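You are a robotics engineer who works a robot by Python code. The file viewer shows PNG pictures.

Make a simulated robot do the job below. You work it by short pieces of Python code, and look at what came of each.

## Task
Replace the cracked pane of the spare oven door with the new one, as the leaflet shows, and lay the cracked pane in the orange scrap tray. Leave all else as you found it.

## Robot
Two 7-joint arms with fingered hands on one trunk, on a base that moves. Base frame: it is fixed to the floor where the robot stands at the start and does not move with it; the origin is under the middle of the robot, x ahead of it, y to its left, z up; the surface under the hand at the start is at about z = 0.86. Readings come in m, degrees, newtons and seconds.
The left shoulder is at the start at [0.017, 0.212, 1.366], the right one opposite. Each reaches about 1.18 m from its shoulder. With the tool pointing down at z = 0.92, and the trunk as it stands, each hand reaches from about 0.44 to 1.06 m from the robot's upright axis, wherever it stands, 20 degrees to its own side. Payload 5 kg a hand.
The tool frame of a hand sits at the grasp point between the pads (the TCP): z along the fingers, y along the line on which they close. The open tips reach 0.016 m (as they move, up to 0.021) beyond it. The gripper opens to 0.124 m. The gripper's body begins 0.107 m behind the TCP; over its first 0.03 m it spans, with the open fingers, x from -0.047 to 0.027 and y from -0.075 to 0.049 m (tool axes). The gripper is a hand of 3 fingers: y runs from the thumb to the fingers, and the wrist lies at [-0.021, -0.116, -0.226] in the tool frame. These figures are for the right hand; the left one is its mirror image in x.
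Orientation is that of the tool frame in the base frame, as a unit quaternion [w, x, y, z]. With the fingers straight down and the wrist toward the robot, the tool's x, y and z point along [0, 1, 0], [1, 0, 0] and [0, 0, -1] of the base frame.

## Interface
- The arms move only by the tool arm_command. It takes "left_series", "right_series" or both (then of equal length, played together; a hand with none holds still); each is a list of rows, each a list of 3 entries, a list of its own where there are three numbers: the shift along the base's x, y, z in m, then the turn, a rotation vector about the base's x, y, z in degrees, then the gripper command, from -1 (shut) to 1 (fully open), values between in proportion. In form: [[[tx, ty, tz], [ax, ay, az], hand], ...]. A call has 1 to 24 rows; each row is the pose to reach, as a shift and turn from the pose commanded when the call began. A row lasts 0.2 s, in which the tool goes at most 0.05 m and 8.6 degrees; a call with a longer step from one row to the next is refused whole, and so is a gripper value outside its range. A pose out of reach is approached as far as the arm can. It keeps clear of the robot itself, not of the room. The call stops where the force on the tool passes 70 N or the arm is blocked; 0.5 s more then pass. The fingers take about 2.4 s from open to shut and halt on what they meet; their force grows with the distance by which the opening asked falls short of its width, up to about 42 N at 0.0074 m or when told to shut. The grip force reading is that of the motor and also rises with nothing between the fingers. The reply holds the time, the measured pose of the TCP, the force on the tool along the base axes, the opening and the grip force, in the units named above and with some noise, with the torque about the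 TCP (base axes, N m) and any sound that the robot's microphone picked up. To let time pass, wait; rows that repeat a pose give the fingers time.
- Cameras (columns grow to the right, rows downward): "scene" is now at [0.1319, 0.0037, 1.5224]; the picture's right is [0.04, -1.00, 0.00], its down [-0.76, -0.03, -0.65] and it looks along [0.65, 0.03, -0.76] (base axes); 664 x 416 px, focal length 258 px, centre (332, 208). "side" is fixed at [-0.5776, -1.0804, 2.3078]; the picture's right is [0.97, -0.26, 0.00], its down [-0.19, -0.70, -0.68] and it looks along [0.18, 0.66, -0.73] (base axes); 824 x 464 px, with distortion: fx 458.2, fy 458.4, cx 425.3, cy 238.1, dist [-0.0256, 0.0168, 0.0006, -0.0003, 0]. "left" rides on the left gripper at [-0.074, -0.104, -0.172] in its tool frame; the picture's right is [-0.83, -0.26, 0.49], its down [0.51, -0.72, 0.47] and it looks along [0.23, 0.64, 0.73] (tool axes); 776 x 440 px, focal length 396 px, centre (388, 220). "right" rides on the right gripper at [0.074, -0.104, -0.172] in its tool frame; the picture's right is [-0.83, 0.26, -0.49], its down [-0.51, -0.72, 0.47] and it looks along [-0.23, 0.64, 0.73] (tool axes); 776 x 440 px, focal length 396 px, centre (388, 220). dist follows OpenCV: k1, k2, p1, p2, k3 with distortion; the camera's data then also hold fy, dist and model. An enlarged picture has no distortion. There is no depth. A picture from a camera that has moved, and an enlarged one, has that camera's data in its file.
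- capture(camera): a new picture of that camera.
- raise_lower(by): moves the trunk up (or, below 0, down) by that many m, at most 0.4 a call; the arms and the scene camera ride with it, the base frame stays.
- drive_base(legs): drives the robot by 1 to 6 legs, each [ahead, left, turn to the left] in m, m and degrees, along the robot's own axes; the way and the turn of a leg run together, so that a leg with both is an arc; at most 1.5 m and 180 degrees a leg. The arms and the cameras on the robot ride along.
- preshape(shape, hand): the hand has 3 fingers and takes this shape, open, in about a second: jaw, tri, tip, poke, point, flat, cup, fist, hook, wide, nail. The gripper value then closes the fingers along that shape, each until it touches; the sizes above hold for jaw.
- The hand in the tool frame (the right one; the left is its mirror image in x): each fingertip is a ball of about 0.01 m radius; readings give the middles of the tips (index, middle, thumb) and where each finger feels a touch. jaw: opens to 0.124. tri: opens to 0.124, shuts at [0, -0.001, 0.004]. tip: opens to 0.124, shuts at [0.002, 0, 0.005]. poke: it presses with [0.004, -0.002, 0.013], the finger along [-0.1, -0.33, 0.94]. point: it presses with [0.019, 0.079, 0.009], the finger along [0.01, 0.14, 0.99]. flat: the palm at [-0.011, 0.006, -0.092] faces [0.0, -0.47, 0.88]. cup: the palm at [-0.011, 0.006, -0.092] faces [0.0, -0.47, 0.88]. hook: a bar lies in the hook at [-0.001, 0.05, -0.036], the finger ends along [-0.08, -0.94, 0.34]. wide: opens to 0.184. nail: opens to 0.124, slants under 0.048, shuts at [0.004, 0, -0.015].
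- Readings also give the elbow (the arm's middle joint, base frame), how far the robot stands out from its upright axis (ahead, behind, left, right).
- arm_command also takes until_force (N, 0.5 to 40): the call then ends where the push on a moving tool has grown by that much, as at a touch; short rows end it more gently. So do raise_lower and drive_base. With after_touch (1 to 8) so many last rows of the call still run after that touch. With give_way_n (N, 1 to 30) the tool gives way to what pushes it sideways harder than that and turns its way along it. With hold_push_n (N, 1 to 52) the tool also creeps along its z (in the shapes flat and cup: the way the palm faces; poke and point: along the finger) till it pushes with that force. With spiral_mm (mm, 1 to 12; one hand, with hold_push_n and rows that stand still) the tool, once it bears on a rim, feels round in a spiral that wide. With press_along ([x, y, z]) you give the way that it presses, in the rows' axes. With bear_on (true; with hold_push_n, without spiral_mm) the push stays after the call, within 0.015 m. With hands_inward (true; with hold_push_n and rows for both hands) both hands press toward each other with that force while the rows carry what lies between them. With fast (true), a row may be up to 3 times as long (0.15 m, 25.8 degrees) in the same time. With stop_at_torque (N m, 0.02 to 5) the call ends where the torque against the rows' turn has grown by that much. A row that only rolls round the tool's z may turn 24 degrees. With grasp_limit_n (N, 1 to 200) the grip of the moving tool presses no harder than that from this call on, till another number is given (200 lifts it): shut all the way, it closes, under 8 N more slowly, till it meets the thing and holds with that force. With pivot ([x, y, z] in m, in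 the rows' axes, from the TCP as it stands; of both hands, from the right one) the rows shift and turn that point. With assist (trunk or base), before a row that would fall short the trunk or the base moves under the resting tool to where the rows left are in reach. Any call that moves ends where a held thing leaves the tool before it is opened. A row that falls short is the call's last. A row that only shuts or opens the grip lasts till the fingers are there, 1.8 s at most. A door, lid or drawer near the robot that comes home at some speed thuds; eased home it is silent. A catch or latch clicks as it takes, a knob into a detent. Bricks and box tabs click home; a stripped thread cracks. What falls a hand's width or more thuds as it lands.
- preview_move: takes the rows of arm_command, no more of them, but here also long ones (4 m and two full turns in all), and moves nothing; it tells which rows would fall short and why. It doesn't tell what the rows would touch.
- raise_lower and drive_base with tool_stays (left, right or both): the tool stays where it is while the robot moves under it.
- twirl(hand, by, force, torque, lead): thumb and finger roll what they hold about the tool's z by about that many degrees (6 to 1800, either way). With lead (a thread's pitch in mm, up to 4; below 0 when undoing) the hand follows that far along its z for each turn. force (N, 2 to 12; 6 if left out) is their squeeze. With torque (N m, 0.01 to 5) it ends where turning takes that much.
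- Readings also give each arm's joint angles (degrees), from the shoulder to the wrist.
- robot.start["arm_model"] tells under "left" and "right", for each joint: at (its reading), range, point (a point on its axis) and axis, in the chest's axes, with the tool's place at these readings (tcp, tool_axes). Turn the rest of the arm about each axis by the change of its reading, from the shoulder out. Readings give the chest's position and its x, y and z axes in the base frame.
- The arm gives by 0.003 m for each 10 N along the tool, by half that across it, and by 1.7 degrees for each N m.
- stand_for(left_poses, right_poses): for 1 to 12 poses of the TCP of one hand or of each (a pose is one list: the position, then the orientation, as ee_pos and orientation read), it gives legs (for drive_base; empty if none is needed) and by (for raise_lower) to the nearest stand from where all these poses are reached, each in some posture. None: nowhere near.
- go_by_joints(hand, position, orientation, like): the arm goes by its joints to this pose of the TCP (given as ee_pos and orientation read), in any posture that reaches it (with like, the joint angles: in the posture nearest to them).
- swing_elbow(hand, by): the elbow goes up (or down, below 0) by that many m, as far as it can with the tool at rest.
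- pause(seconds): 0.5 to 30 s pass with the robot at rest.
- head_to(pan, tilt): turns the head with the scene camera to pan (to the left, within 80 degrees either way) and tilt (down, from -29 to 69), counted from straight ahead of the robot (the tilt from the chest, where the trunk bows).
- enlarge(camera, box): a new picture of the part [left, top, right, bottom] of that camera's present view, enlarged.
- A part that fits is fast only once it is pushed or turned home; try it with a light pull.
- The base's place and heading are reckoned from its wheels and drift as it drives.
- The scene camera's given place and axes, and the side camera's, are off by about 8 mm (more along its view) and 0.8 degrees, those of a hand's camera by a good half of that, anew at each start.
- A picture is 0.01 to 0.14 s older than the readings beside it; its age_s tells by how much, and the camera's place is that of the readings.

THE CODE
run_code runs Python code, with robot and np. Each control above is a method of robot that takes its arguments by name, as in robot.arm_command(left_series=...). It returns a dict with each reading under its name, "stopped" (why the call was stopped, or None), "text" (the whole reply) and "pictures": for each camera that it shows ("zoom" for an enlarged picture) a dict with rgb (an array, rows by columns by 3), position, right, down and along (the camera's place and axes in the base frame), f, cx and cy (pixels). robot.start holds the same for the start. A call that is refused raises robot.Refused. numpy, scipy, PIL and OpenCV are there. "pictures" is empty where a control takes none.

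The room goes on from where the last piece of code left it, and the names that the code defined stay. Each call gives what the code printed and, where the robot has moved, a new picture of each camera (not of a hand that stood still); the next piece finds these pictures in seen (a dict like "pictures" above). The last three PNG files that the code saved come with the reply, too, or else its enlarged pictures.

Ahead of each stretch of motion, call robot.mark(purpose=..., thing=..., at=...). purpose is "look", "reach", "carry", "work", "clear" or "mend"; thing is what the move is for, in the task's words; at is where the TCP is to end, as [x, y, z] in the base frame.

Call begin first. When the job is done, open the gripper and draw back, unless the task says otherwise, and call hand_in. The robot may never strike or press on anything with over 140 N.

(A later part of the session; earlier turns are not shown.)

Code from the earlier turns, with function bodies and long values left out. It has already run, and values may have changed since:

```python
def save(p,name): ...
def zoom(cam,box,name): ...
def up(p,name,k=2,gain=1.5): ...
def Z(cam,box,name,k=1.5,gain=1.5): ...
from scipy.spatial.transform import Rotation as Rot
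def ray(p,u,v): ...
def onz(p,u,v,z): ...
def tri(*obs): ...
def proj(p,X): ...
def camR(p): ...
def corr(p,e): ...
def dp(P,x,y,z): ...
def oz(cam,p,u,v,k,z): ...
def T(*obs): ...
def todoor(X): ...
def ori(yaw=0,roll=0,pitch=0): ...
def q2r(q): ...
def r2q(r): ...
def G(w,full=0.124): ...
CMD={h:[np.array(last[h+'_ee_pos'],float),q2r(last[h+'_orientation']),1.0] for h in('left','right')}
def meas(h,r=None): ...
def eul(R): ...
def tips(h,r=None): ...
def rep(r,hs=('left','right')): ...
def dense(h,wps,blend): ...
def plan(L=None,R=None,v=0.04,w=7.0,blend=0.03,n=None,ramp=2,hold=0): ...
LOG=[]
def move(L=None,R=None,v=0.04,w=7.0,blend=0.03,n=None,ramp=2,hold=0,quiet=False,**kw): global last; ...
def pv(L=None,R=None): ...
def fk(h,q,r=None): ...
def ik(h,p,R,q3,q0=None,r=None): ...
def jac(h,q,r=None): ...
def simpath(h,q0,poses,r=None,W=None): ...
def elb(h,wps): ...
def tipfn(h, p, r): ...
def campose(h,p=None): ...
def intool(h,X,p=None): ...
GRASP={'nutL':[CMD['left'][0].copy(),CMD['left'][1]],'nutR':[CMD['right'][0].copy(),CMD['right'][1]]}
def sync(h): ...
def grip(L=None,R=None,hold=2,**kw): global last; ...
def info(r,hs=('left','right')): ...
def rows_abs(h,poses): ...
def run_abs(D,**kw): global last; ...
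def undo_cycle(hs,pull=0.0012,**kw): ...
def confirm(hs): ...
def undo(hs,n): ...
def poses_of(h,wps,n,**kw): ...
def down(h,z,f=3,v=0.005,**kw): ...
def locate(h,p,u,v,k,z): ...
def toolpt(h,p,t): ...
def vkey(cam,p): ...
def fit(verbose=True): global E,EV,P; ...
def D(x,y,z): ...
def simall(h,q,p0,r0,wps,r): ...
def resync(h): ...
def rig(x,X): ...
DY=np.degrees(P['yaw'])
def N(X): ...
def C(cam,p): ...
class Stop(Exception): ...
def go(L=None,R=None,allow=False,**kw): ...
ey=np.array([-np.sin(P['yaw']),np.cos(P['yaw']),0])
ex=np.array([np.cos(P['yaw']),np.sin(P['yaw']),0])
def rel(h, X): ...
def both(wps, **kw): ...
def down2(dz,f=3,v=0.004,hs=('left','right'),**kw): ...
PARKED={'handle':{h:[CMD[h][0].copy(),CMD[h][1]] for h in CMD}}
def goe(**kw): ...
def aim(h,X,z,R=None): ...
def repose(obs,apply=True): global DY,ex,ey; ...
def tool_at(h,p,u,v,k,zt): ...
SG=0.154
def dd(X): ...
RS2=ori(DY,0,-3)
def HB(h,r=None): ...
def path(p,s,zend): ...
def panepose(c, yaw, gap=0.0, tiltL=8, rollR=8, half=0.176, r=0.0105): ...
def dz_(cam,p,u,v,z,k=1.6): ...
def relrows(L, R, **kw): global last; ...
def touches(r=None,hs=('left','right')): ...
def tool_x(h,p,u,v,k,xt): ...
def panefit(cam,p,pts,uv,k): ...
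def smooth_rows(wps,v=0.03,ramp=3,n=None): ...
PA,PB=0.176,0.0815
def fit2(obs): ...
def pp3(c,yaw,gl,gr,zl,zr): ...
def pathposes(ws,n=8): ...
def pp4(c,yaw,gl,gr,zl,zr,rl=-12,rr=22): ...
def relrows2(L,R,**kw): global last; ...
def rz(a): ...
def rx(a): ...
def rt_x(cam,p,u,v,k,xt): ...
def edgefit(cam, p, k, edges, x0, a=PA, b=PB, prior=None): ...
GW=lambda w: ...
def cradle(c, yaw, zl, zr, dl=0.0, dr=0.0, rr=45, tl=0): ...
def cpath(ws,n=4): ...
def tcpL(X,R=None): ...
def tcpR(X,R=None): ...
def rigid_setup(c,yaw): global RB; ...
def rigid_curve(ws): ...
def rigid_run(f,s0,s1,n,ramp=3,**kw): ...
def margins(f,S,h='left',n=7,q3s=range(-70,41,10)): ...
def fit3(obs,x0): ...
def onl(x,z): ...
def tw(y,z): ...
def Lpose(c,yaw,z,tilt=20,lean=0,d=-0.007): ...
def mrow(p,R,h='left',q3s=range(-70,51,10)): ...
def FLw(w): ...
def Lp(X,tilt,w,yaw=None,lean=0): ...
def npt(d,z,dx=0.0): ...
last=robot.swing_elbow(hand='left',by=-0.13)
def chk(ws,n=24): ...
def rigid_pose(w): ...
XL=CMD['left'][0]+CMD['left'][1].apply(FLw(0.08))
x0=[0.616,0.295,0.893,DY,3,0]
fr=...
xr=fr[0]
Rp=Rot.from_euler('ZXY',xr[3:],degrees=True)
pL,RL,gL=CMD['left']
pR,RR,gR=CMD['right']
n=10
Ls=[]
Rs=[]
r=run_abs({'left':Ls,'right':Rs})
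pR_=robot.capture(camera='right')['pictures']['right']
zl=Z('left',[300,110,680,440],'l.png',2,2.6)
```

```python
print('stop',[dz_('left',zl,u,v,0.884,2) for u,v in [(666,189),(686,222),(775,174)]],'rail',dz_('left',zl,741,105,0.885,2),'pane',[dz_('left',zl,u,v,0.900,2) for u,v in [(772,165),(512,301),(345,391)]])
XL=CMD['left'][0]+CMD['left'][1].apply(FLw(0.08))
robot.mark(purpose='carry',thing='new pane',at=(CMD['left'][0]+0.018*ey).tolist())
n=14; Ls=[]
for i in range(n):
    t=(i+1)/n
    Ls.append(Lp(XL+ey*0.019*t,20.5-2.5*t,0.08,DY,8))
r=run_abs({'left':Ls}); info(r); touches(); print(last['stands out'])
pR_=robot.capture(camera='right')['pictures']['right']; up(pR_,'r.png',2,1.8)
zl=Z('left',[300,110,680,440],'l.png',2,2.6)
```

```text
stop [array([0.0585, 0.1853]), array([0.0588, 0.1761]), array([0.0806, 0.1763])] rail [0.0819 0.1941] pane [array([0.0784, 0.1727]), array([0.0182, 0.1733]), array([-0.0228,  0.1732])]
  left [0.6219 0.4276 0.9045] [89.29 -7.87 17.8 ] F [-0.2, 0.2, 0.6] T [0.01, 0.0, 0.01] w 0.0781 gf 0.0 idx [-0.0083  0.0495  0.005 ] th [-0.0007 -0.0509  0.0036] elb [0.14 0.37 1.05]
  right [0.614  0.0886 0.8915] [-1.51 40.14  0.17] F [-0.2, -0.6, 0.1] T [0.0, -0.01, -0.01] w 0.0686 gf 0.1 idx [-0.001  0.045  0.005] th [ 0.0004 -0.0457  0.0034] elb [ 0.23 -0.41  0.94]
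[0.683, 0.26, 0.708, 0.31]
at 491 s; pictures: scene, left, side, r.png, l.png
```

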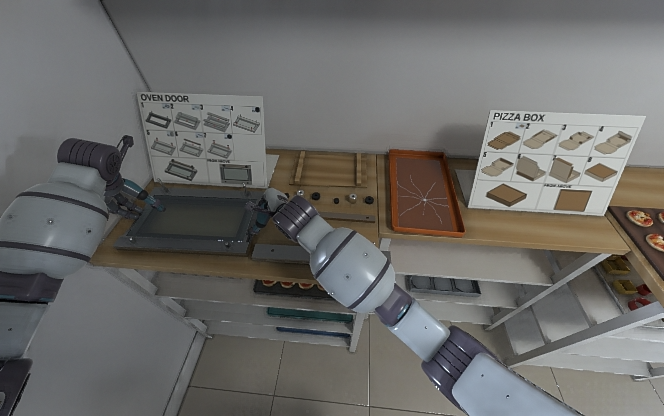

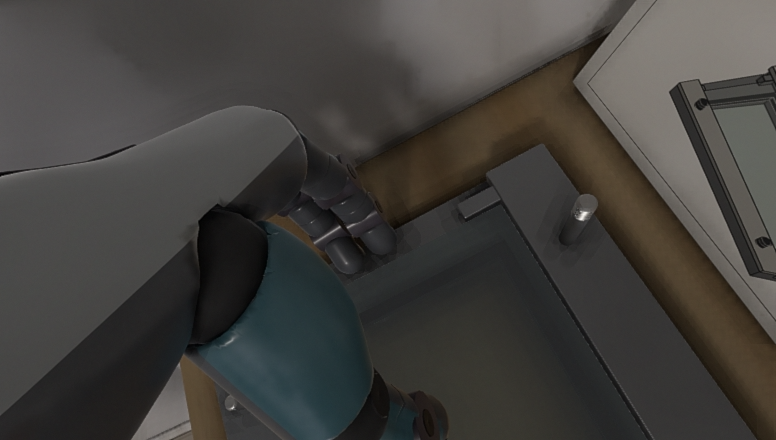

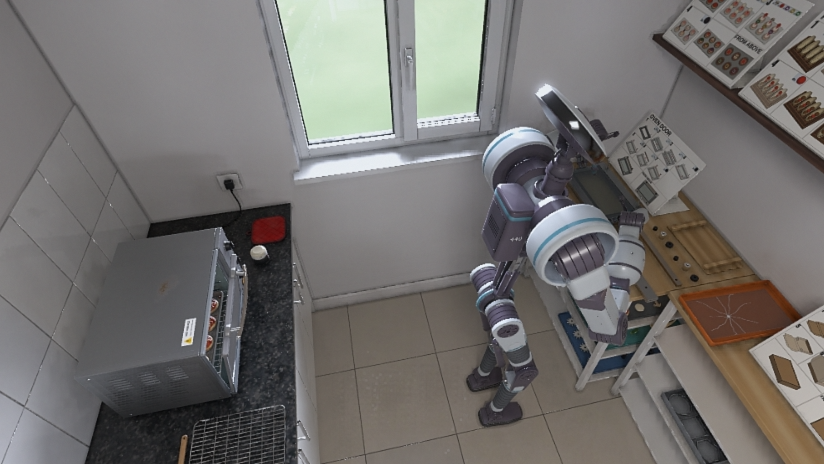

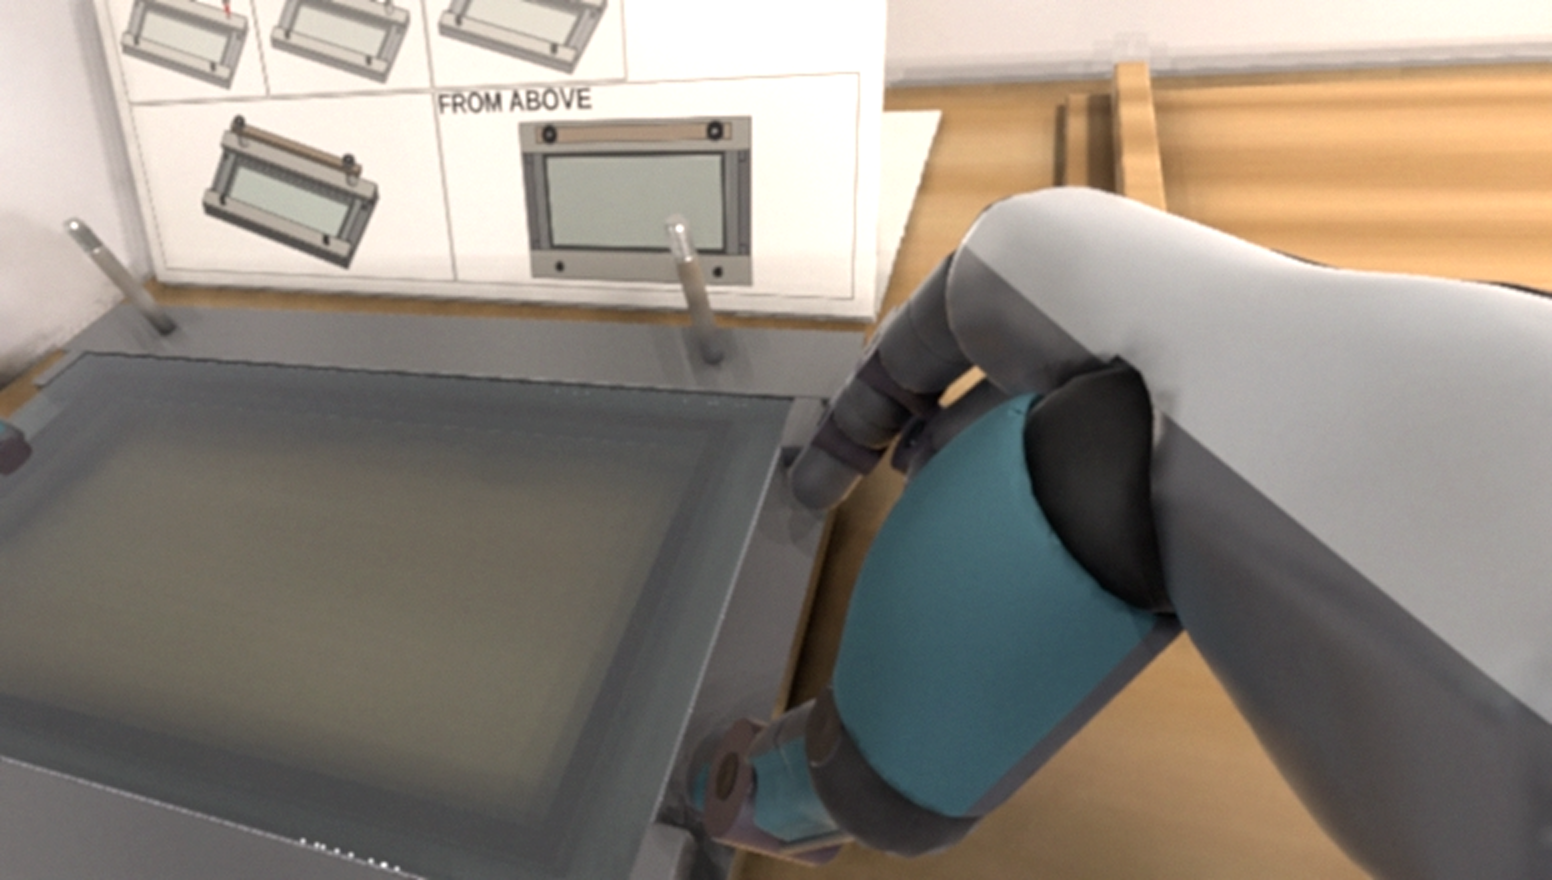

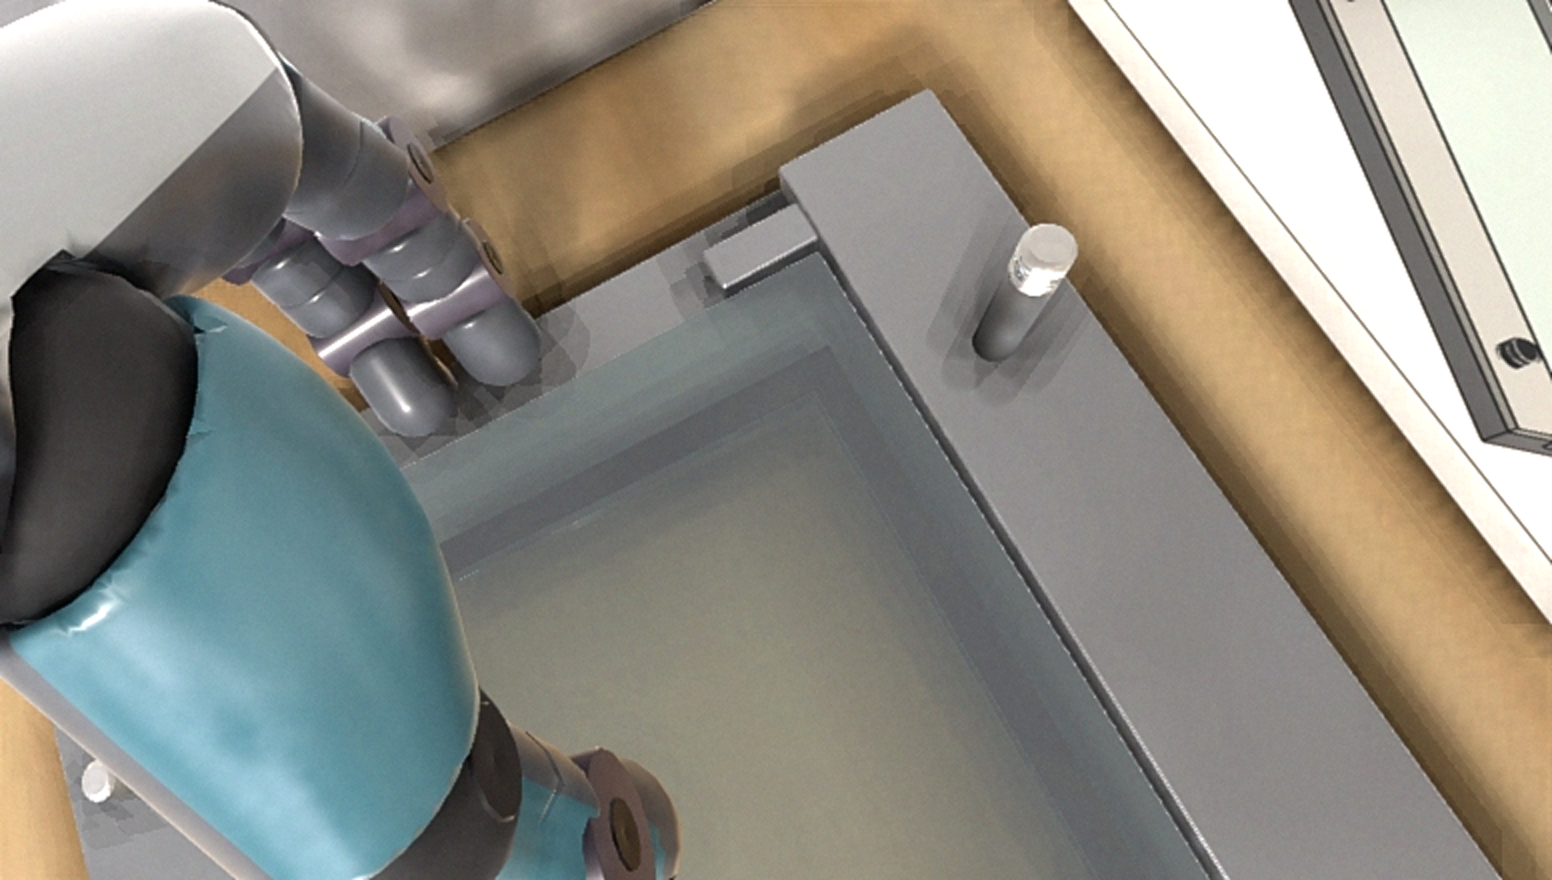

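```python
zr2=Z('right',[0,340,200,440],'r2.png',1.8,2.4)
zr1=Z('right',[200,360,380,440],'r1.png',1.8,2.4)
zs=Z('scene',[105,175,275,265],'s.png',2,1.6)
print('pane',[dz_('left',zl,u,v,0.8845,2) for u,v in [(819,252),(1210,878),(405,467)]],'rail',[dz_('left',zl,u,v,0.885,2) for u,v in [(780,170),(1226,878)]])
```

```text
pane [array([0.0788, 0.1739]), array([0.0797, 0.047 ]), array([-0.0224,  0.1738])] rail [array([0.0809, 0.1944]), array([0.0818, 0.0464])]
at 491 s; pictures: r2.png, r1.png, s.png
```

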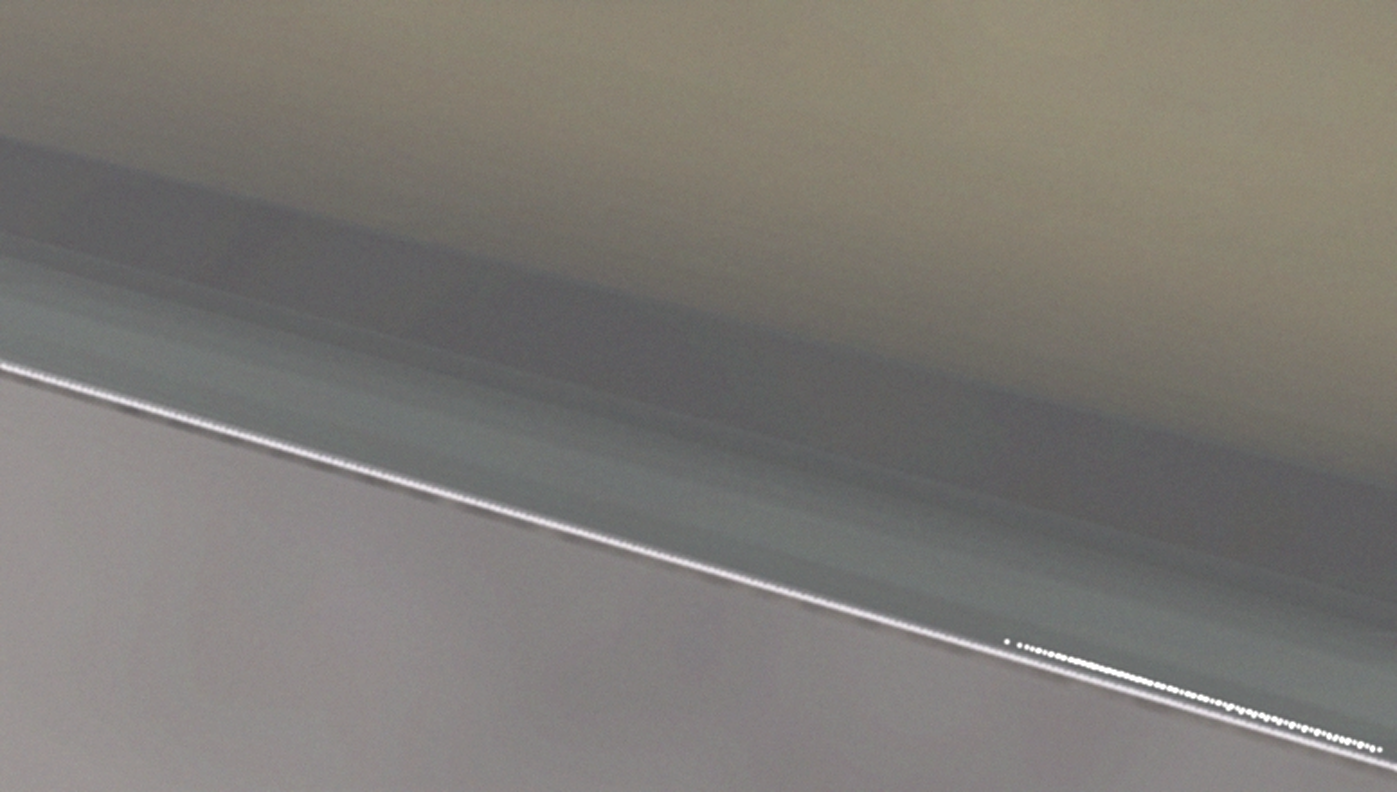

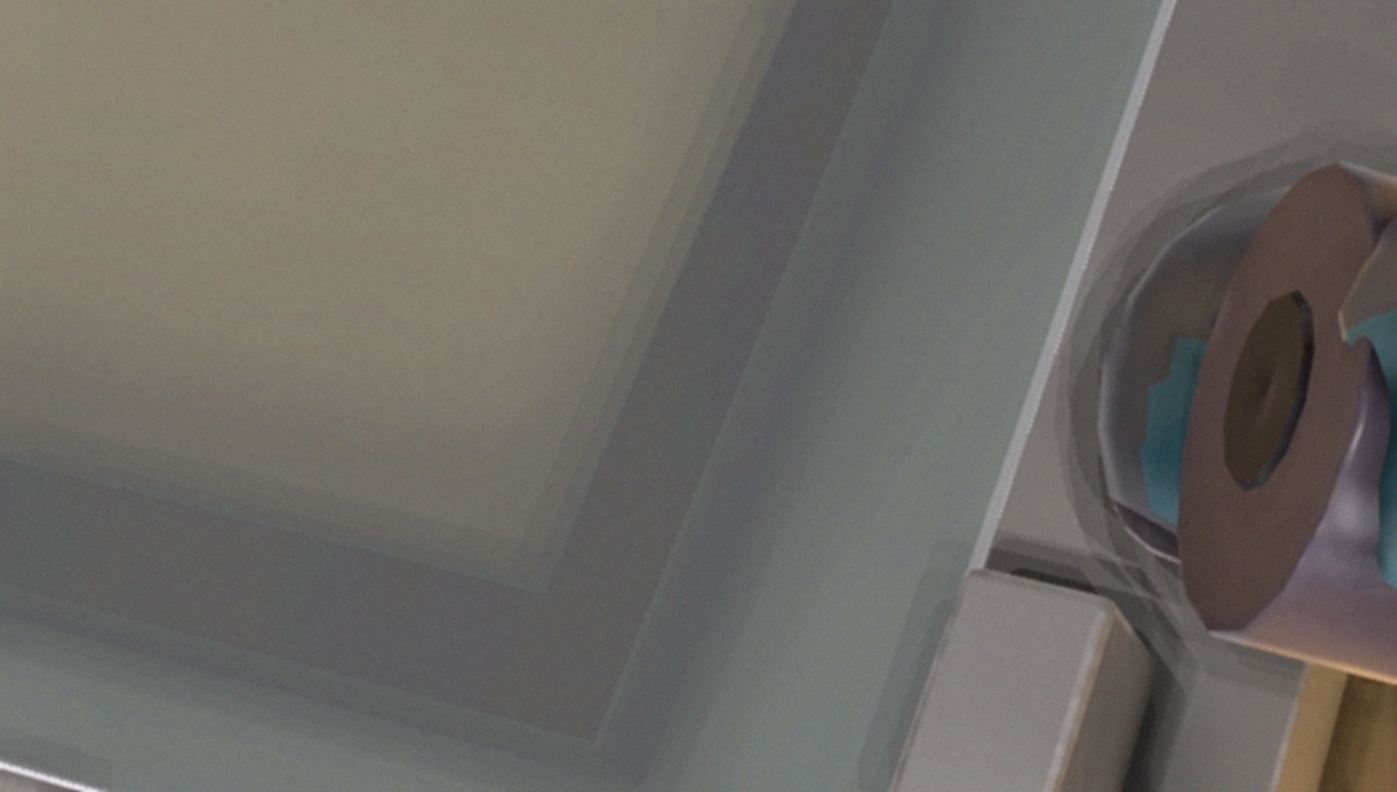

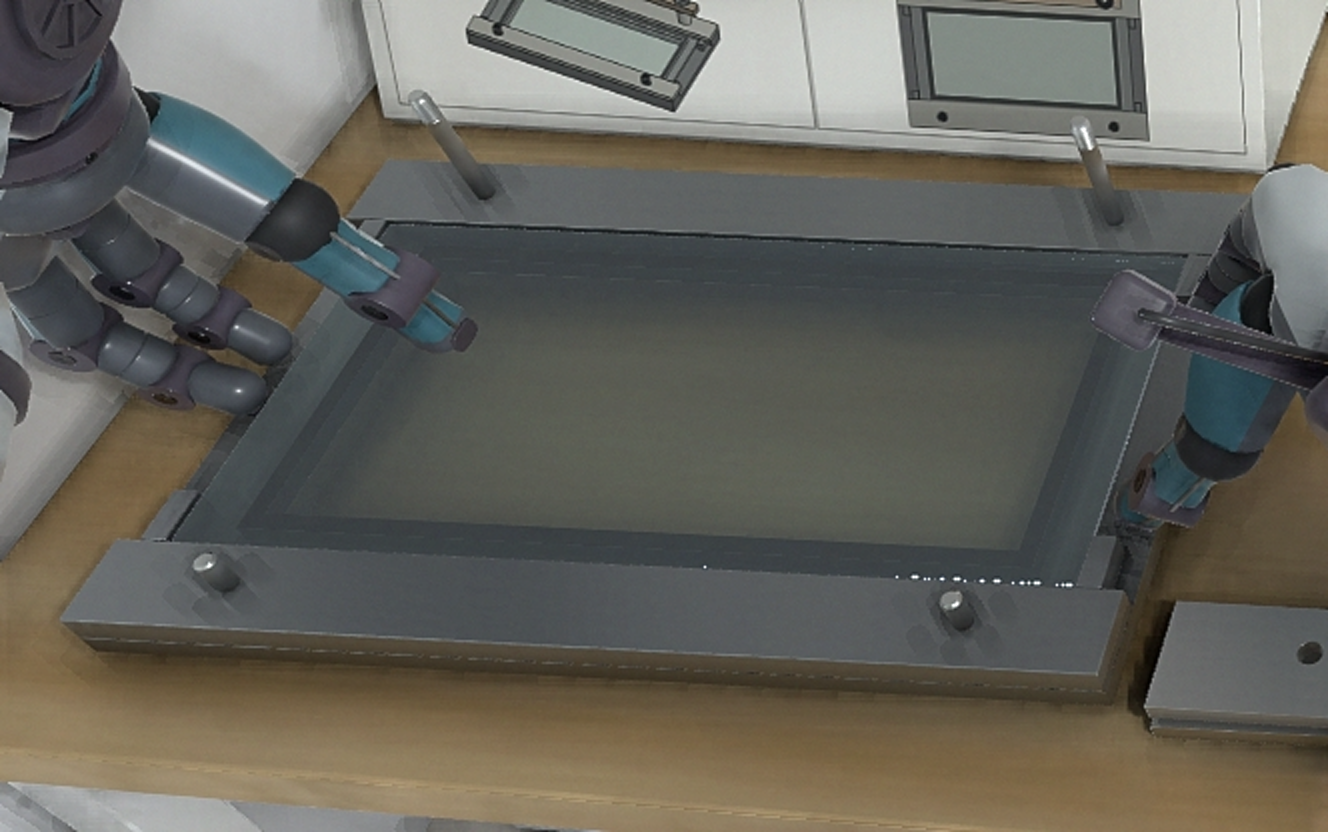

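```python
print(SG, eul(RS2)); 
for k in ('bs','fs'):
    for nm,Dd in (('GRASP',GRASP),('PARKED',PARKED)):
        if k in Dd:
            v=Dd[k]; print(nm,k,{h:(np.round(v[h][0],4),eul(v[h][1])) if isinstance(v[h],(list,tuple)) else np.round(v[h],4) for h in v} if isinstance(v,dict) else v)
for i,r in enumerate(LOG):
    if r.get('left_shape')=='nail' and r.get('right_shape')=='nail':
        print(i,r['clock'],'L',np.round(r['left_ee_pos'],4),r['left_force'],r.get('left_touch'),r['left_grip_width'],r['left_gripper_force'],r['left_fingertips'][0],r['left_fingertips'][2],'\n      R',np.round(r['right_ee_pos'],4),r['right_force'],r.get('right_touch'),r['right_grip_width'],r['right_gripper_force'])
zs=Z('scene',[240,225,410,285],'s.png',2.2,1.4)
```

```text
0.154 [-1.15  0.   -3.  ]
GRASP bs {'left': (array([0.7199, 0.4377, 0.8788]), array([-1.15,  0.  , -3.  ])), 'right': (array([0.7142, 0.1305, 0.8796]), array([-1.15,  0.  , -3.  ]))}
PARKED bs {'left': (array([0.5095, 0.0341, 0.8669]), array([-1.15,  0.  , -3.  ])), 'right': (array([ 0.503 , -0.2731,  0.8662]), array([-1.15,  0.  , -3.  ]))}
GRASP fs {'left': (array([0.5257, 0.4398, 0.8781]), array([-1.15,  0.  , -3.5 ])), 'right': (array([0.5191, 0.1322, 0.8768]), array([-1.15,  0.  , -3.5 ]))}
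73 251.5 L [0.5252 0.4411 0.9255] [-0.9, -0.1, -0.8] None 0.0537 0.1 [-0.0024, 0.0356, -0.0082] [-0.0021, -0.0376, -0.0113] 
      R [0.5209 0.133  0.9255] [0.2, 0.0, -0.2] None 0.0532 0.1
74 253.2 L [0.5262 0.4402 0.8906] [0.4, 0.5, 0.2] None 0.0505 0.1 [-0.0035, 0.035, -0.0128] [-0.0018, -0.0359, -0.0142] 
      R [0.5204 0.1325 0.8909] [0.5, -0.9, 0.8] None 0.0501 0.1
75 255.1 L [0.5264 0.4412 0.8805] [-0.2, -0.4, 0.9] [[-0.0068, 0.0312, -0.0022], None, None] 0.0503 0.1 [-0.0035, 0.035, -0.0128] [-0.0018, -0.0359, -0.0142] 
      R [0.5213 0.1317 0.8806] [0.3, 0.4, 1.1] [[0.0077, 0.0299, -0.0027], None, None] 0.05 0.0
76 257.2 L [0.5259 0.441  0.8815] [-2.7, 1.2, 2.8] [[-0.0026, 0.0218, -0.0098], None, [0.0003, -0.0233, -0.0076]] 0.038 8.0 [-0.0043, 0.0274, -0.0154] [-0.003, -0.0309, -0.0156] 
      R [0.5213 0.1317 0.8806] [-1.0, 0.0, 1.9] [[0.0039, 0.0222, -0.0116], None, [0.001, -0.0215, -0.0086]] 0.0389 4.9
77 259.6 L [0.5275 0.4399 0.8769] [-1.4, -0.4, 2.9] [[-0.008, 0.0272, -0.0053], None, [-0.0027, -0.0226, -0.0157]] 0.0454 0.0 [-0.0027, 0.0323, -0.015] [-0.0034, -0.0327, -0.0171] 
      R [0.5213 0.1339 0.8765] [1.4, 1.0, 5.9] [[0.0086, 0.0259, -0.0057], None, None] 0.0443 0.1
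78 261.8 L [0.5252 0.4394 0.8786] [-1.4, 1.1, 1.3] [[-0.004, 0.0223, -0.0133], None, [-0.0021, -0.0223, -0.0143]] 0.0381 12.0 [-0.0036, 0.0277, -0.0149] [-0.0031, -0.0313, -0.0158] 
      R [0.5192 0.1333 0.8779] [-1.4, 0.6, 4.0] [[0.0043, 0.0231, -0.0129], None, [0.002, -0.0218, -0.0136]] 0.0398 12.0
79 263.5 L [0.5273 0.4418 0.9066] [0.6, -0.3, -0.7] [[0.0023, 0.0218, -0.006], None, [-0.0026, -0.0217, -0.015]] 0.0367 12.2 [-0.0039, 0.0285, -0.0146] [-0.0034, -0.0296, -0.0168] 
      R [0.5196 0.1333 0.9056] [-0.7, 1.0, -0.9] [[-0.0023, 0.0232, -0.0058], None, [0.003, -0.0214, -0.0143]] 0.0383 12.3
80 267.5 L [0.5092 0.0315 0.8627] [0.2, 0.2, -1.2] [[0.0022, 0.0223, -0.0052], None, [-0.0029, -0.022, -0.0155]] 0.0363 12.5 [-0.0039, 0.0285, -0.0146] [-0.003, -0.0298, -0.0155] 
      R [ 0.5028 -0.2769  0.8609] [-0.4, -0.3, -0.5] [[-0.0017, 0.0235, -0.0061], None, [0.0032, -0.0211, -0.0148]] 0.0379 11.9
81 268.7 L [0.5088 0.0326 0.8584] [0.0, 0.5, -0.1] [[0.002, 0.0215, -0.0059], None, [-0.0029, -0.0225, -0.0147]] 0.0369 11.5 [-0.0039, 0.0285, -0.0146] [-0.003, -0.0298, -0.0155] 
      R [ 0.503  -0.2752  0.8587] [0.8, -0.2, -0.2] [[-0.0018, 0.0227, -0.0063], None, [0.0028, -0.0214, -0.0145]] 0.0386 12.3
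82 270.8 L [0.5082 0.0322 0.8732] [0.0, 0.0, -0.4] None 0.0505 0.0 [-0.003, 0.0346, -0.0124] [-0.0018, -0.0354, -0.0149] 
      R [ 0.5018 -0.2752  0.8735] [-0.2, 0.5, 0.4] None 0.0498 0.0
83 274.8 L [0.7239 0.4373 0.9171] [0.4, -0.5, 0.0] None 0.0495 0.0 [-0.002, 0.0344, -0.0136] [-0.0018, -0.0354, -0.0149] 
      R [0.7177 0.13   0.9168] [-0.1, -1.3, -0.8] None 0.0499 0.1
84 276.5 L [0.721  0.4385 0.8859] [-0.9, 0.5, -0.4] None 0.0454 0.1 [-0.003, 0.0334, -0.0141] [-0.0024, -0.0341, -0.0163] 
      R [0.7144 0.1296 0.8854] [-0.9, -0.8, 1.0] None 0.0463 0.1
85 278.1 L [0.7193 0.437  0.8798] [-0.3, 0.5, 0.2] None 0.0454 0.0 [-0.003, 0.0334, -0.0141] [-0.0024, -0.0341, -0.0163] 
      R [0.714  0.1306 0.8788] [-1.0, 0.1, 1.9] [None, None, [0.0024, -0.0331, -0.0061]] 0.0463 0.0
86 280.0 L [0.7194 0.4371 0.8797] [-0.8, 0.0, 2.1] [[-0.0034, 0.0228, -0.0113], None, [0.0003, -0.0229, -0.0093]] 0.0384 10.3 [-0.0042, 0.0293, -0.015] [-0.0031, -0.0304, -0.0171] 
      R [0.7138 0.1311 0.8802] [0.3, -0.1, 2.5] [[0.0022, 0.0234, -0.0095], None, [0.0009, -0.0216, -0.0098]] 0.0393 10.0
87 280.9 L [0.7203 0.4374 0.8929] [-2.5, -0.2, -0.1] [[-0.0003, 0.0228, -0.0069], None, [0.0013, -0.0219, -0.0076]] 0.0382 10.0 [-0.0042, 0.0293, -0.015] [-0.0031, -0.0304, -0.0171] 
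      R [0.714  0.1303 0.8918] [0.7, 0.1, -0.1] [[-0.0004, 0.0227, -0.0066], None, [-0.0004, -0.0218, -0.0092]] 0.0388 10.3
88 283.0 L [0.7202 0.4376 0.9531] [-0.5, -0.6, 0.1] [[-0.0002, 0.0222, -0.007], None, [0.0013, -0.0225, -0.0081]] 0.0382 10.2 [-0.0041, 0.0285, -0.0135] [-0.0031, -0.0304, -0.0171] 
      R [0.7146 0.1309 0.952 ] [0.6, 1.7, -0.5] [[-0.0007, 0.0227, -0.0071], None, [0.0001, -0.0216, -0.0085]] 0.0388 9.6
89 286.9 L [0.51   0.0344 0.868 ] [-0.7, 0.1, 0.4] [[0.0008, 0.0223, -0.0054], None, [0.0016, -0.0217, -0.0075]] 0.0377 9.5 [-0.0041, 0.0285, -0.0135] [-0.0031, -0.0304, -0.0171] 
      R [ 0.5037 -0.2743  0.8667] [1.2, -1.3, 0.1] [[-0.0007, 0.0232, -0.0079], None, [-0.0011, -0.0216, -0.0066]] 0.0387 10.1
90 287.9 L [0.5103 0.0344 0.8672] [0.3, 1.0, -0.8] [[0.0008, 0.0224, -0.0061], None, [0.0013, -0.0224, -0.0075]] 0.0377 10.2 [-0.0041, 0.0285, -0.0135] [-0.0031, -0.0304, -0.0171] 
      R [ 0.5037 -0.2731  0.8668] [0.4, 0.0, -0.3] [[-0.0012, 0.023, -0.0063], None, [-0.0009, -0.023, -0.0084]] 0.0391 9.7
91 290.4 L [0.5091 0.0328 0.8971] [0.6, -0.2, 0.3] None 0.051 0.1 [-0.004, 0.036, -0.0125] [-0.0017, -0.0368, -0.0132] 
      R [ 0.5041 -0.2734  0.8972] [-0.2, -0.1, 0.6] None 0.0509 0.0
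at 491 s; pictures: s.png
```

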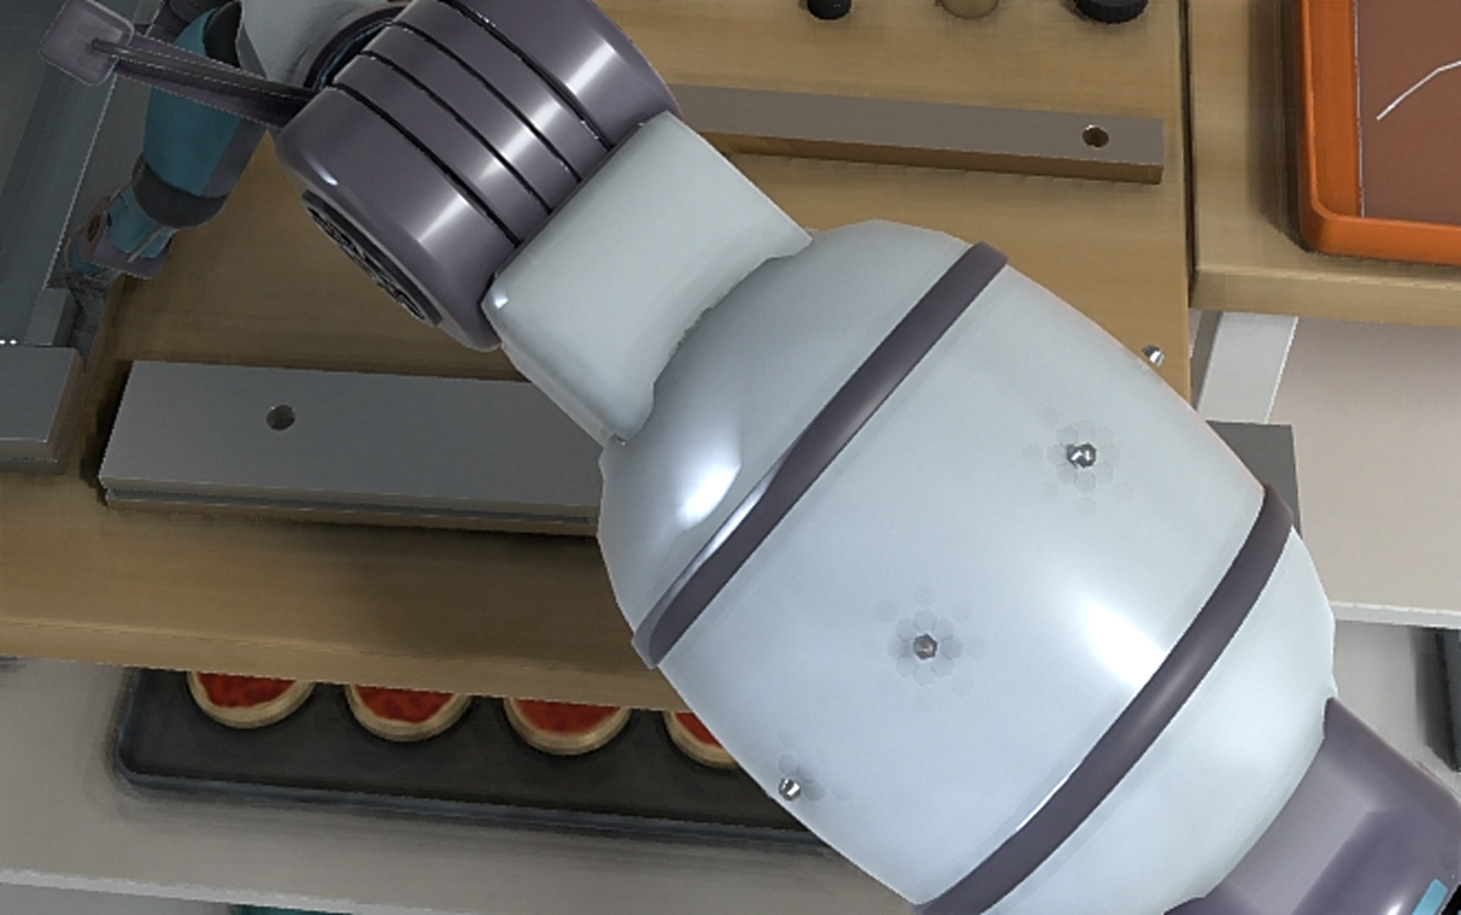

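```python
SY=-1.75   # yaw of the parked back strip
RS3=ori(SY,0,-3)
pL,RL,gL=CMD['left']; pR,RR,gR=CMD['right']
Lw=[(pL+[0,-0.002,0.035],RL,gL),(np.array([0.59,0.30,0.965]),ori(55,0,5),G(0.09)),(np.array([0.513,0.036,0.935]),RS3,1.0)]
Rw=[(pR+[0,-0.012,0.025],RR,gR),(np.array([0.575,-0.04,0.955]),ori(DY,25,0),G(0.09)),(np.array([0.504,-0.272,0.935]),RS3,1.0)]
pv(L=Lw,R=Rw); elb('left',Lw); elb('right',Rw)
```

```text
every row is in reach
left fingertips at the last pose, as now bent (base frame): [[0.563, 0.03, 0.934], [0.563, 0.053, 0.934], [0.463, 0.04, 0.931]]
right fingertips at the last pose, as now bent (base frame): [[0.55, -0.278, 0.934], [0.497, -0.289, 0.993], [0.459, -0.274, 0.931]]
   left [  24.   45.    1.   93.   26. -100.   87.] elbow [0.137 0.371 1.053] wrist [0.565 0.384 1.167]
   left [  25.   46.    2.   94.   27. -102.   87.] elbow [0.14  0.374 1.058] wrist [0.565 0.383 1.184]
   left [  23.   48.   -4.  104.   26. -101.   80.] elbow [0.126 0.386 1.066] wrist [0.543 0.307 1.193]
   left [  23.   51.  -11.  113.   24. -101.   73.] elbow [0.124 0.396 1.077] wrist [0.518 0.234 1.2  ]
   left [ 18.  52. -18. 127.  22. -90.  63.] elbow [0.096 0.399 1.071] wrist [0.44  0.141 1.177]
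   left [ 19.  50. -30. 134.  20. -79.  49.] elbow [0.1   0.385 1.056] wrist [0.386 0.061 1.154]
   right [ 35.   6. -50.  99.  10. -59.  72.] elbow [ 0.238 -0.415  0.944] wrist [ 0.494 -0.074  1.064]
   right [ 35.   6. -50. 101.  11. -61.  71.] elbow [ 0.241 -0.419  0.946] wrist [ 0.494 -0.08   1.076]
   right [ 36.  11. -50. 109.  11. -71.  70.] elbow [ 0.246 -0.46   0.954] wrist [ 0.476 -0.117  1.115]
   right [ 37.  16. -50. 116.  12. -81.  68.] elbow [ 0.252 -0.498  0.965] wrist [ 0.457 -0.152  1.15 ]
   right [ 36.  27. -50. 126.  11. -89.  64.] elbow [ 0.228 -0.584  0.984] wrist [ 0.416 -0.222  1.158]
   right [ 33.  38. -50. 133.   9. -94.  61.] elbow [ 0.192 -0.669  1.018] wrist [ 0.376 -0.289  1.154]
at 491 s; pictures: scene, side
```

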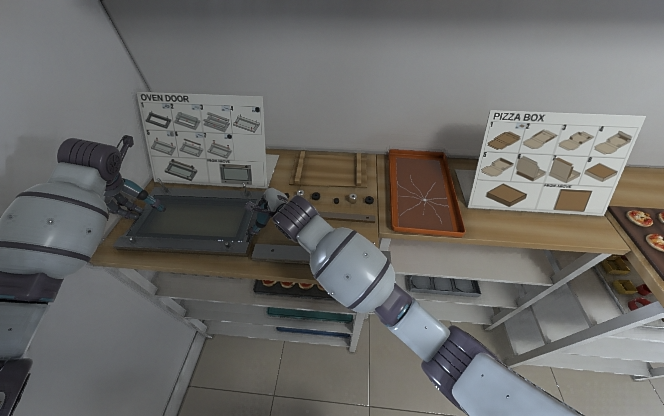

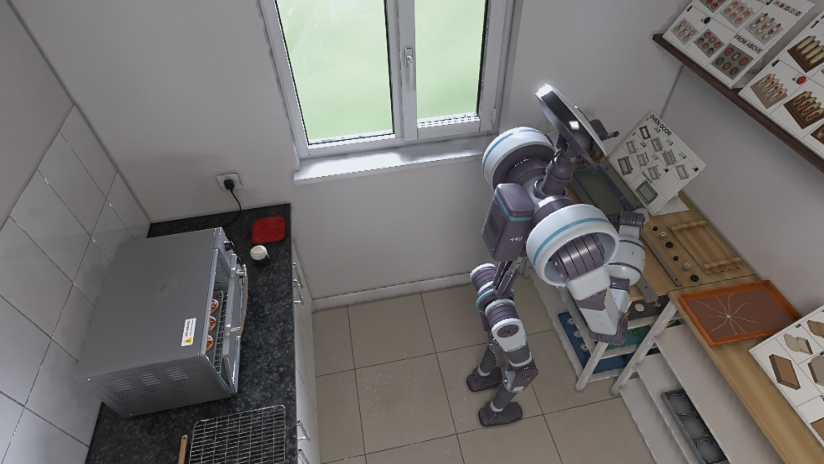

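```python
for i,r in enumerate(LOG):
    if 'left_elbow' in r and r['left_elbow'][1]>0.30 and abs(r['robot x, y, heading'][1]+0.1825)<0.01 and i%2==0:
        print(i,r['clock'],np.round(r['left_elbow'],3),round(r['stands out'][2]-0.1825,3),np.round(r['left_ee_pos'],2),r['left_joint angles'],r['left_force'])
print([ (LOG[i]['left_joint angles'],LOG[i]['right_joint angles']) for i in (78,80,86,89)])
```

```text
28 160.8 [0.193 0.324 1.034] 0.487 [0.72 0.43 0.93] [32.3, 37.5, 7.0, 82.5, 33.5, -72.5, -16.8] [0.1, -0.2, -0.3]
30 164.4 [0.203 0.331 1.043] 0.489 [0.72 0.44 0.97] [34.2, 38.2, 7.7, 84.6, 33.6, -76.7, -16.3] [0.0, -0.3, -0.3]
34 175.0 [0.204 0.307 1.02 ] 0.484 [0.72 0.42 0.93] [33.0, 34.2, 11.4, 82.7, 31.9, -76.0, -6.3] [0.0, 0.7, 1.1]
42 192.0 [0.014 0.304 0.975] 0.488 [0.52 0.43 0.93] [5.0, 33.2, 30.2, 109.3, 36.8, -80.6, -1.9] [0.3, -0.7, 0.9]
50 204.0 [0.004 0.303 0.97 ] 0.483 [0.52 0.43 0.93] [3.8, 32.2, 31.2, 110.6, 36.8, -78.0, -2.4] [0.4, -0.2, -0.5]
52 207.5 [0.004 0.303 0.97 ] 0.483 [0.52 0.43 0.93] [3.8, 32.2, 31.2, 110.6, 36.8, -78.0, -2.4] [0.1, 0.5, 0.1]
54 213.0 [0.004 0.301 0.97 ] 0.484 [0.52 0.43 0.93] [3.8, 32.1, 31.1, 110.5, 36.7, -77.9, -2.4] [-0.4, 0.1, 0.9]
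56 216.2 [0.005 0.303 0.97 ] 0.484 [0.52 0.43 0.93] [3.8, 32.1, 31.2, 110.6, 36.8, -77.9, -2.4] [1.1, -0.3, -0.4]
58 220.4 [0.004 0.302 0.969] 0.483 [0.52 0.43 0.93] [3.8, 32.1, 31.2, 110.5, 36.8, -77.9, -2.4] [0.6, 0.0, -1.1]
60 223.5 [0.004 0.303 0.973] 0.484 [0.52 0.43 0.93] [3.8, 32.2, 31.2, 110.6, 36.8, -77.9, -2.4] [0.2, -0.3, -0.4]
66 235.6 [0.006 0.301 0.971] 0.483 [0.52 0.43 0.93] [3.7, 32.1, 31.1, 110.5, 36.7, -77.9, -2.5] [-0.5, -0.3, -0.1]
74 253.2 [0.006 0.319 0.983] 0.52 [0.53 0.44 0.89] [3.6, 34.7, 29.9, 102.1, 47.7, -73.7, -18.0] [0.4, 0.5, 0.2]
76 257.2 [0.004 0.315 0.982] 0.52 [0.53 0.44 0.88] [3.4, 34.3, 29.7, 101.4, 47.5, -72.7, -18.6] [-2.7, 1.2, 2.8]
78 261.8 [-0.002  0.308  0.977] 0.519 [0.53 0.44 0.88] [2.7, 33.4, 30.4, 101.6, 47.9, -70.8, -19.6] [-1.4, 1.1, 1.3]
88 283.0 [0.204 0.309 1.024] 0.516 [0.72 0.44 0.95] [33.3, 34.8, 15.2, 81.2, 39.1, -75.7, -19.0] [-0.5, -0.6, 0.1]
114 372.2 [0.117 0.302 0.985] 0.516 [0.62 0.39 0.91] [19.7, 32.6, 23.1, 92.3, 48.6, -81.3, -13.2] [0.9, 18.1, -3.3]
146 479.6 [0.138 0.371 1.049] 0.508 [0.62 0.41 0.93] [24.7, 44.5, 3.3, 94.2, 29.6, -101.9, 86.9] [0.4, 10.7, -2.8]
148 482.7 [0.137 0.363 1.045] 0.509 [0.62 0.41 0.91] [23.9, 44.1, 2.3, 92.3, 28.9, -99.2, 87.2] [0.6, 5.5, -0.7]
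150 488.2 [0.136 0.363 1.045] 0.509 [0.62 0.41 0.91] [24.1, 44.0, 1.5, 92.6, 27.5, -99.4, 87.6] [-1.1, 5.2, -3.0]
[([2.7, 33.4, 30.4, 101.6, 47.9, -70.8, -19.6], [68.9, -3.8, -94.9, 92.7, 19.0, -95.2, 97.2]), ([1.3, 13.0, -3.7, 128.8, 6.4, -78.5, 10.2], [64.0, 47.6, -93.2, 127.8, 11.5, -80.6, 90.6]), ([31.1, 32.2, 15.4, 76.2, 38.5, -69.0, -22.6], [75.9, -6.8, -91.6, 66.6, 27.7, -75.1, 84.5]), ([2.3, 13.0, -3.3, 128.9, 7.1, -80.2, 9.9], [69.2, 47.1, -98.1, 128.2, 13.7, -80.5, 93.6])]
at 491 s; pictures: none, as the robot has not moved
```

```python
qa,_,_=ik('left',pL+[0,-0.004,0.05],RL,2.0)
qb,ptsb,c=ik('left',np.array([0.513,0.036,0.935]),RS3,-3.3,q0=[2.3,13,-3.3,128.9,7.1,-80.2,9.9]); print(qa.round(0),qb.round(0),c)
for t in np.linspace(0,1,11):
    pts,tp,Rr=fk('left',qa+(qb-qa)*t); print(round(t,1),tp.round(3),eul(Rr),'elb',pts[3].round(3))
```

```text
[  26.   46.    2.   95.   27. -103.   87.] [  7.  15.  -3. 134.  10. -90.  12.] 4.0137757240074204e-16
0.0 [0.622 0.42  0.954] [88.85 -8.   18.  ] elb [0.144 0.375 1.06 ]
0.1 [0.619 0.372 0.936] [78.17 -7.42 17.19] elb [0.139 0.357 1.038]
0.2 [0.613 0.325 0.922] [67.73 -7.04 16.26] elb [0.131 0.337 1.018]
0.3 [0.605 0.28  0.911] [57.57 -6.81 15.11] elb [0.123 0.317 0.998]
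0.4 [0.595 0.237 0.904] [47.7  -6.65 13.62] elb [0.113 0.296 0.98 ]
0.5 [0.583 0.196 0.9  ] [38.19 -6.42 11.74] elb [0.102 0.274 0.964]
0.6 [0.57  0.157 0.9  ] [29.07 -6.    9.43] elb [0.089 0.251 0.949]
0.7 [0.556 0.122 0.904] [20.43 -5.26  6.73] elb [0.076 0.228 0.935]
0.8 [0.542 0.09  0.911] [12.34 -4.06  3.7 ] elb [0.062 0.204 0.923]
0.9 [0.527 0.061 0.921] [ 4.92 -2.33  0.42] elb [0.047 0.179 0.913]
1.0 [0.513 0.036 0.935] [-1.75  0.   -3.  ] elb [0.032 0.154 0.905]
at 491 s; pictures: none, as the robot has not moved
```

```python
for mid in [(np.array([0.63,0.22,0.96]),Lp([0,0,0],10,0.08,-20,14)[1]),(np.array([0.63,0.20,0.955]),ori(45,0,0)),(np.array([0.62,0.16,0.955]),Lp([0,0,0],10,0.08,-35,15)[1])]:
    Lw=[(pL+[0,-0.002,0.035],RL,gL),(mid[0],mid[1],G(0.09)),(np.array([0.513,0.036,0.935]),RS3,1.0)]
    elb('left',Lw); print()
```

```text
left [  24.   45.    1.   93.   26. -100.   87.] elbow [0.137 0.371 1.053] wrist [0.565 0.384 1.167]
   left [  25.   46.    2.   94.   27. -102.   87.] elbow [0.14  0.374 1.058] wrist [0.565 0.383 1.184]
   left [  24.   43.   -4.  106.   23. -102.   89.] elbow [0.138 0.357 1.038] wrist [0.547 0.278 1.188]
   left [  25.   40.  -11.  114.   18. -103.   90.] elbow [0.151 0.334 1.022] wrist [0.53  0.177 1.19 ]
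   left [ 20.  47. -20. 126.  19. -90.  72.] elbow [0.109 0.373 1.045] wrist [0.447 0.114 1.169]
   left [ 21.  52. -32. 134.  20. -79.  51.] elbow [0.106 0.393 1.067] wrist [0.386 0.061 1.154]

   left [  24.   45.    1.   93.   26. -100.   87.] elbow [0.137 0.371 1.053] wrist [0.565 0.384 1.167]
   left [  25.   46.    2.   94.   27. -102.   87.] elbow [0.14  0.374 1.058] wrist [0.565 0.383 1.184]
   left [  26.   46.  -10.  106.   22. -101.   80.] elbow [0.144 0.371 1.056] wrist [0.552 0.253 1.184]
   left [  31.   45.  -24.  114.   15. -100.   71.] elbow [0.173 0.358 1.054] wrist [0.533 0.133 1.181]
   left [ 24.  49. -27. 126.  18. -89.  62.] elbow [0.13  0.381 1.061] wrist [0.45  0.094 1.167]
   left [ 21.  52. -32. 134.  20. -78.  51.] elbow [0.108 0.395 1.071] wrist [0.386 0.061 1.154]

   left [  24.   45.    1.   93.   26. -100.   87.] elbow [0.137 0.371 1.053] wrist [0.565 0.384 1.167]
   left [  25.   46.    2.   94.   27. -102.   87.] elbow [0.14  0.374 1.058] wrist [0.565 0.383 1.184]
   left [  22.   43.   -4.  108.   25. -100.   85.] elbow [0.129 0.357 1.035] wrist [0.535 0.261 1.185]
   left [ 24.  40. -14. 118.  21. -97.  82.] elbow [0.142 0.332 1.017] wrist [0.509 0.146 1.183]
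   left [ 20.  46. -21. 127.  21. -88.  67.] elbow [0.111 0.366 1.039] wrist [0.443 0.101 1.167]
   left [ 20.  51. -31. 134.  20. -79.  50.] elbow [0.103 0.389 1.062] wrist [0.386 0.061 1.154]
at 491 s; pictures: none, as the robot has not moved
```

```python
Lw=[(pL+[0,-0.002,0.035],RL,gL),(np.array([0.62,0.16,0.955]),Lp([0,0,0],10,0.08,-35,15)[1],G(0.09)),(np.array([0.53,0.038,0.945]),ori(2,0,-3),1.0)]
Rw=[(pR+[0,-0.012,0.025],RR,gR),(np.array([0.595,-0.16,0.955]),ori(DY,18,0),G(0.09)),(np.array([0.52,-0.272,0.945]),RS3,1.0)]
robot.mark(purpose='reach',thing='back strip',at=Lw[-1][0].tolist())
r=goe(L=Lw,R=Rw,v=[0.02,0.04,0.04],w=8,blend=0.03); print(last['stands out'],last['left_joint angles'])
r=robot.swing_elbow(hand='left',by=-0.15); last=r; print(r['left_elbow'],r['left_joint angles'],r['stopped'])
for h in ('left','right'):
    r=robot.preshape(shape='nail',hand=h); last=r; CMD[h][2]=1.0
info(r)
zl=Z('left',[200,170,660,440],'l.png',1.8,2.0); zr=Z('right',[130,170,590,440],'r.png',1.8,1.8)
```

```text
left [0.5309 0.0408 0.9458] [ 2.6  -0.16 -3.03] F [-0.6, -0.1, -0.2] T [0.02, -0.02, 0.01] w 0.1223 gf 0.0 idx [-0.0083  0.071   0.0049] th [ 0.0006 -0.0734  0.0014] elb [0.12 0.38 1.06]
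  right [ 0.5213 -0.2775  0.9447] [-2.04 -0.15 -3.31] F [-0.1, -0.2, -0.2] T [0.01, -0.05, 0.03] w 0.1171 gf 0.0 idx [0.0006 0.0715 0.0031] th [-0.0002 -0.0724  0.0025] elb [ 0.2  -0.67  1.03]
[0.623, 0.26, 0.654, 0.582] [22.4, 49.2, -30.8, 132.2, 19.4, -82.6, 52.3]
[0.0585, 0.176, 0.9156] [10.3, 17.9, -5.6, 132.3, 8.5, -91.3, 18.2] None
  left [0.5308 0.0403 0.9458] [ 2.61 -0.18 -3.04] F [0.6, 0.7, -0.3] T [-0.01, 0.0, 0.01] w 0.1141 gf 0.0 idx [-0.0011  0.0674  0.0034] th [-0.0002 -0.0716  0.0023] elb [0.06 0.18 0.92]
  right [ 0.5213 -0.2775  0.9447] [-2.04 -0.14 -3.31] F [0.3, 0.4, 0.8] T [0.05, -0.02, -0.01] w 0.1171 gf 0.1 idx [0.0006 0.0715 0.0031] th [-0.0002 -0.0724  0.0025] elb [ 0.21 -0.67  1.03]
at 504 s; pictures: scene, right, left, side, l.png, r.png
```

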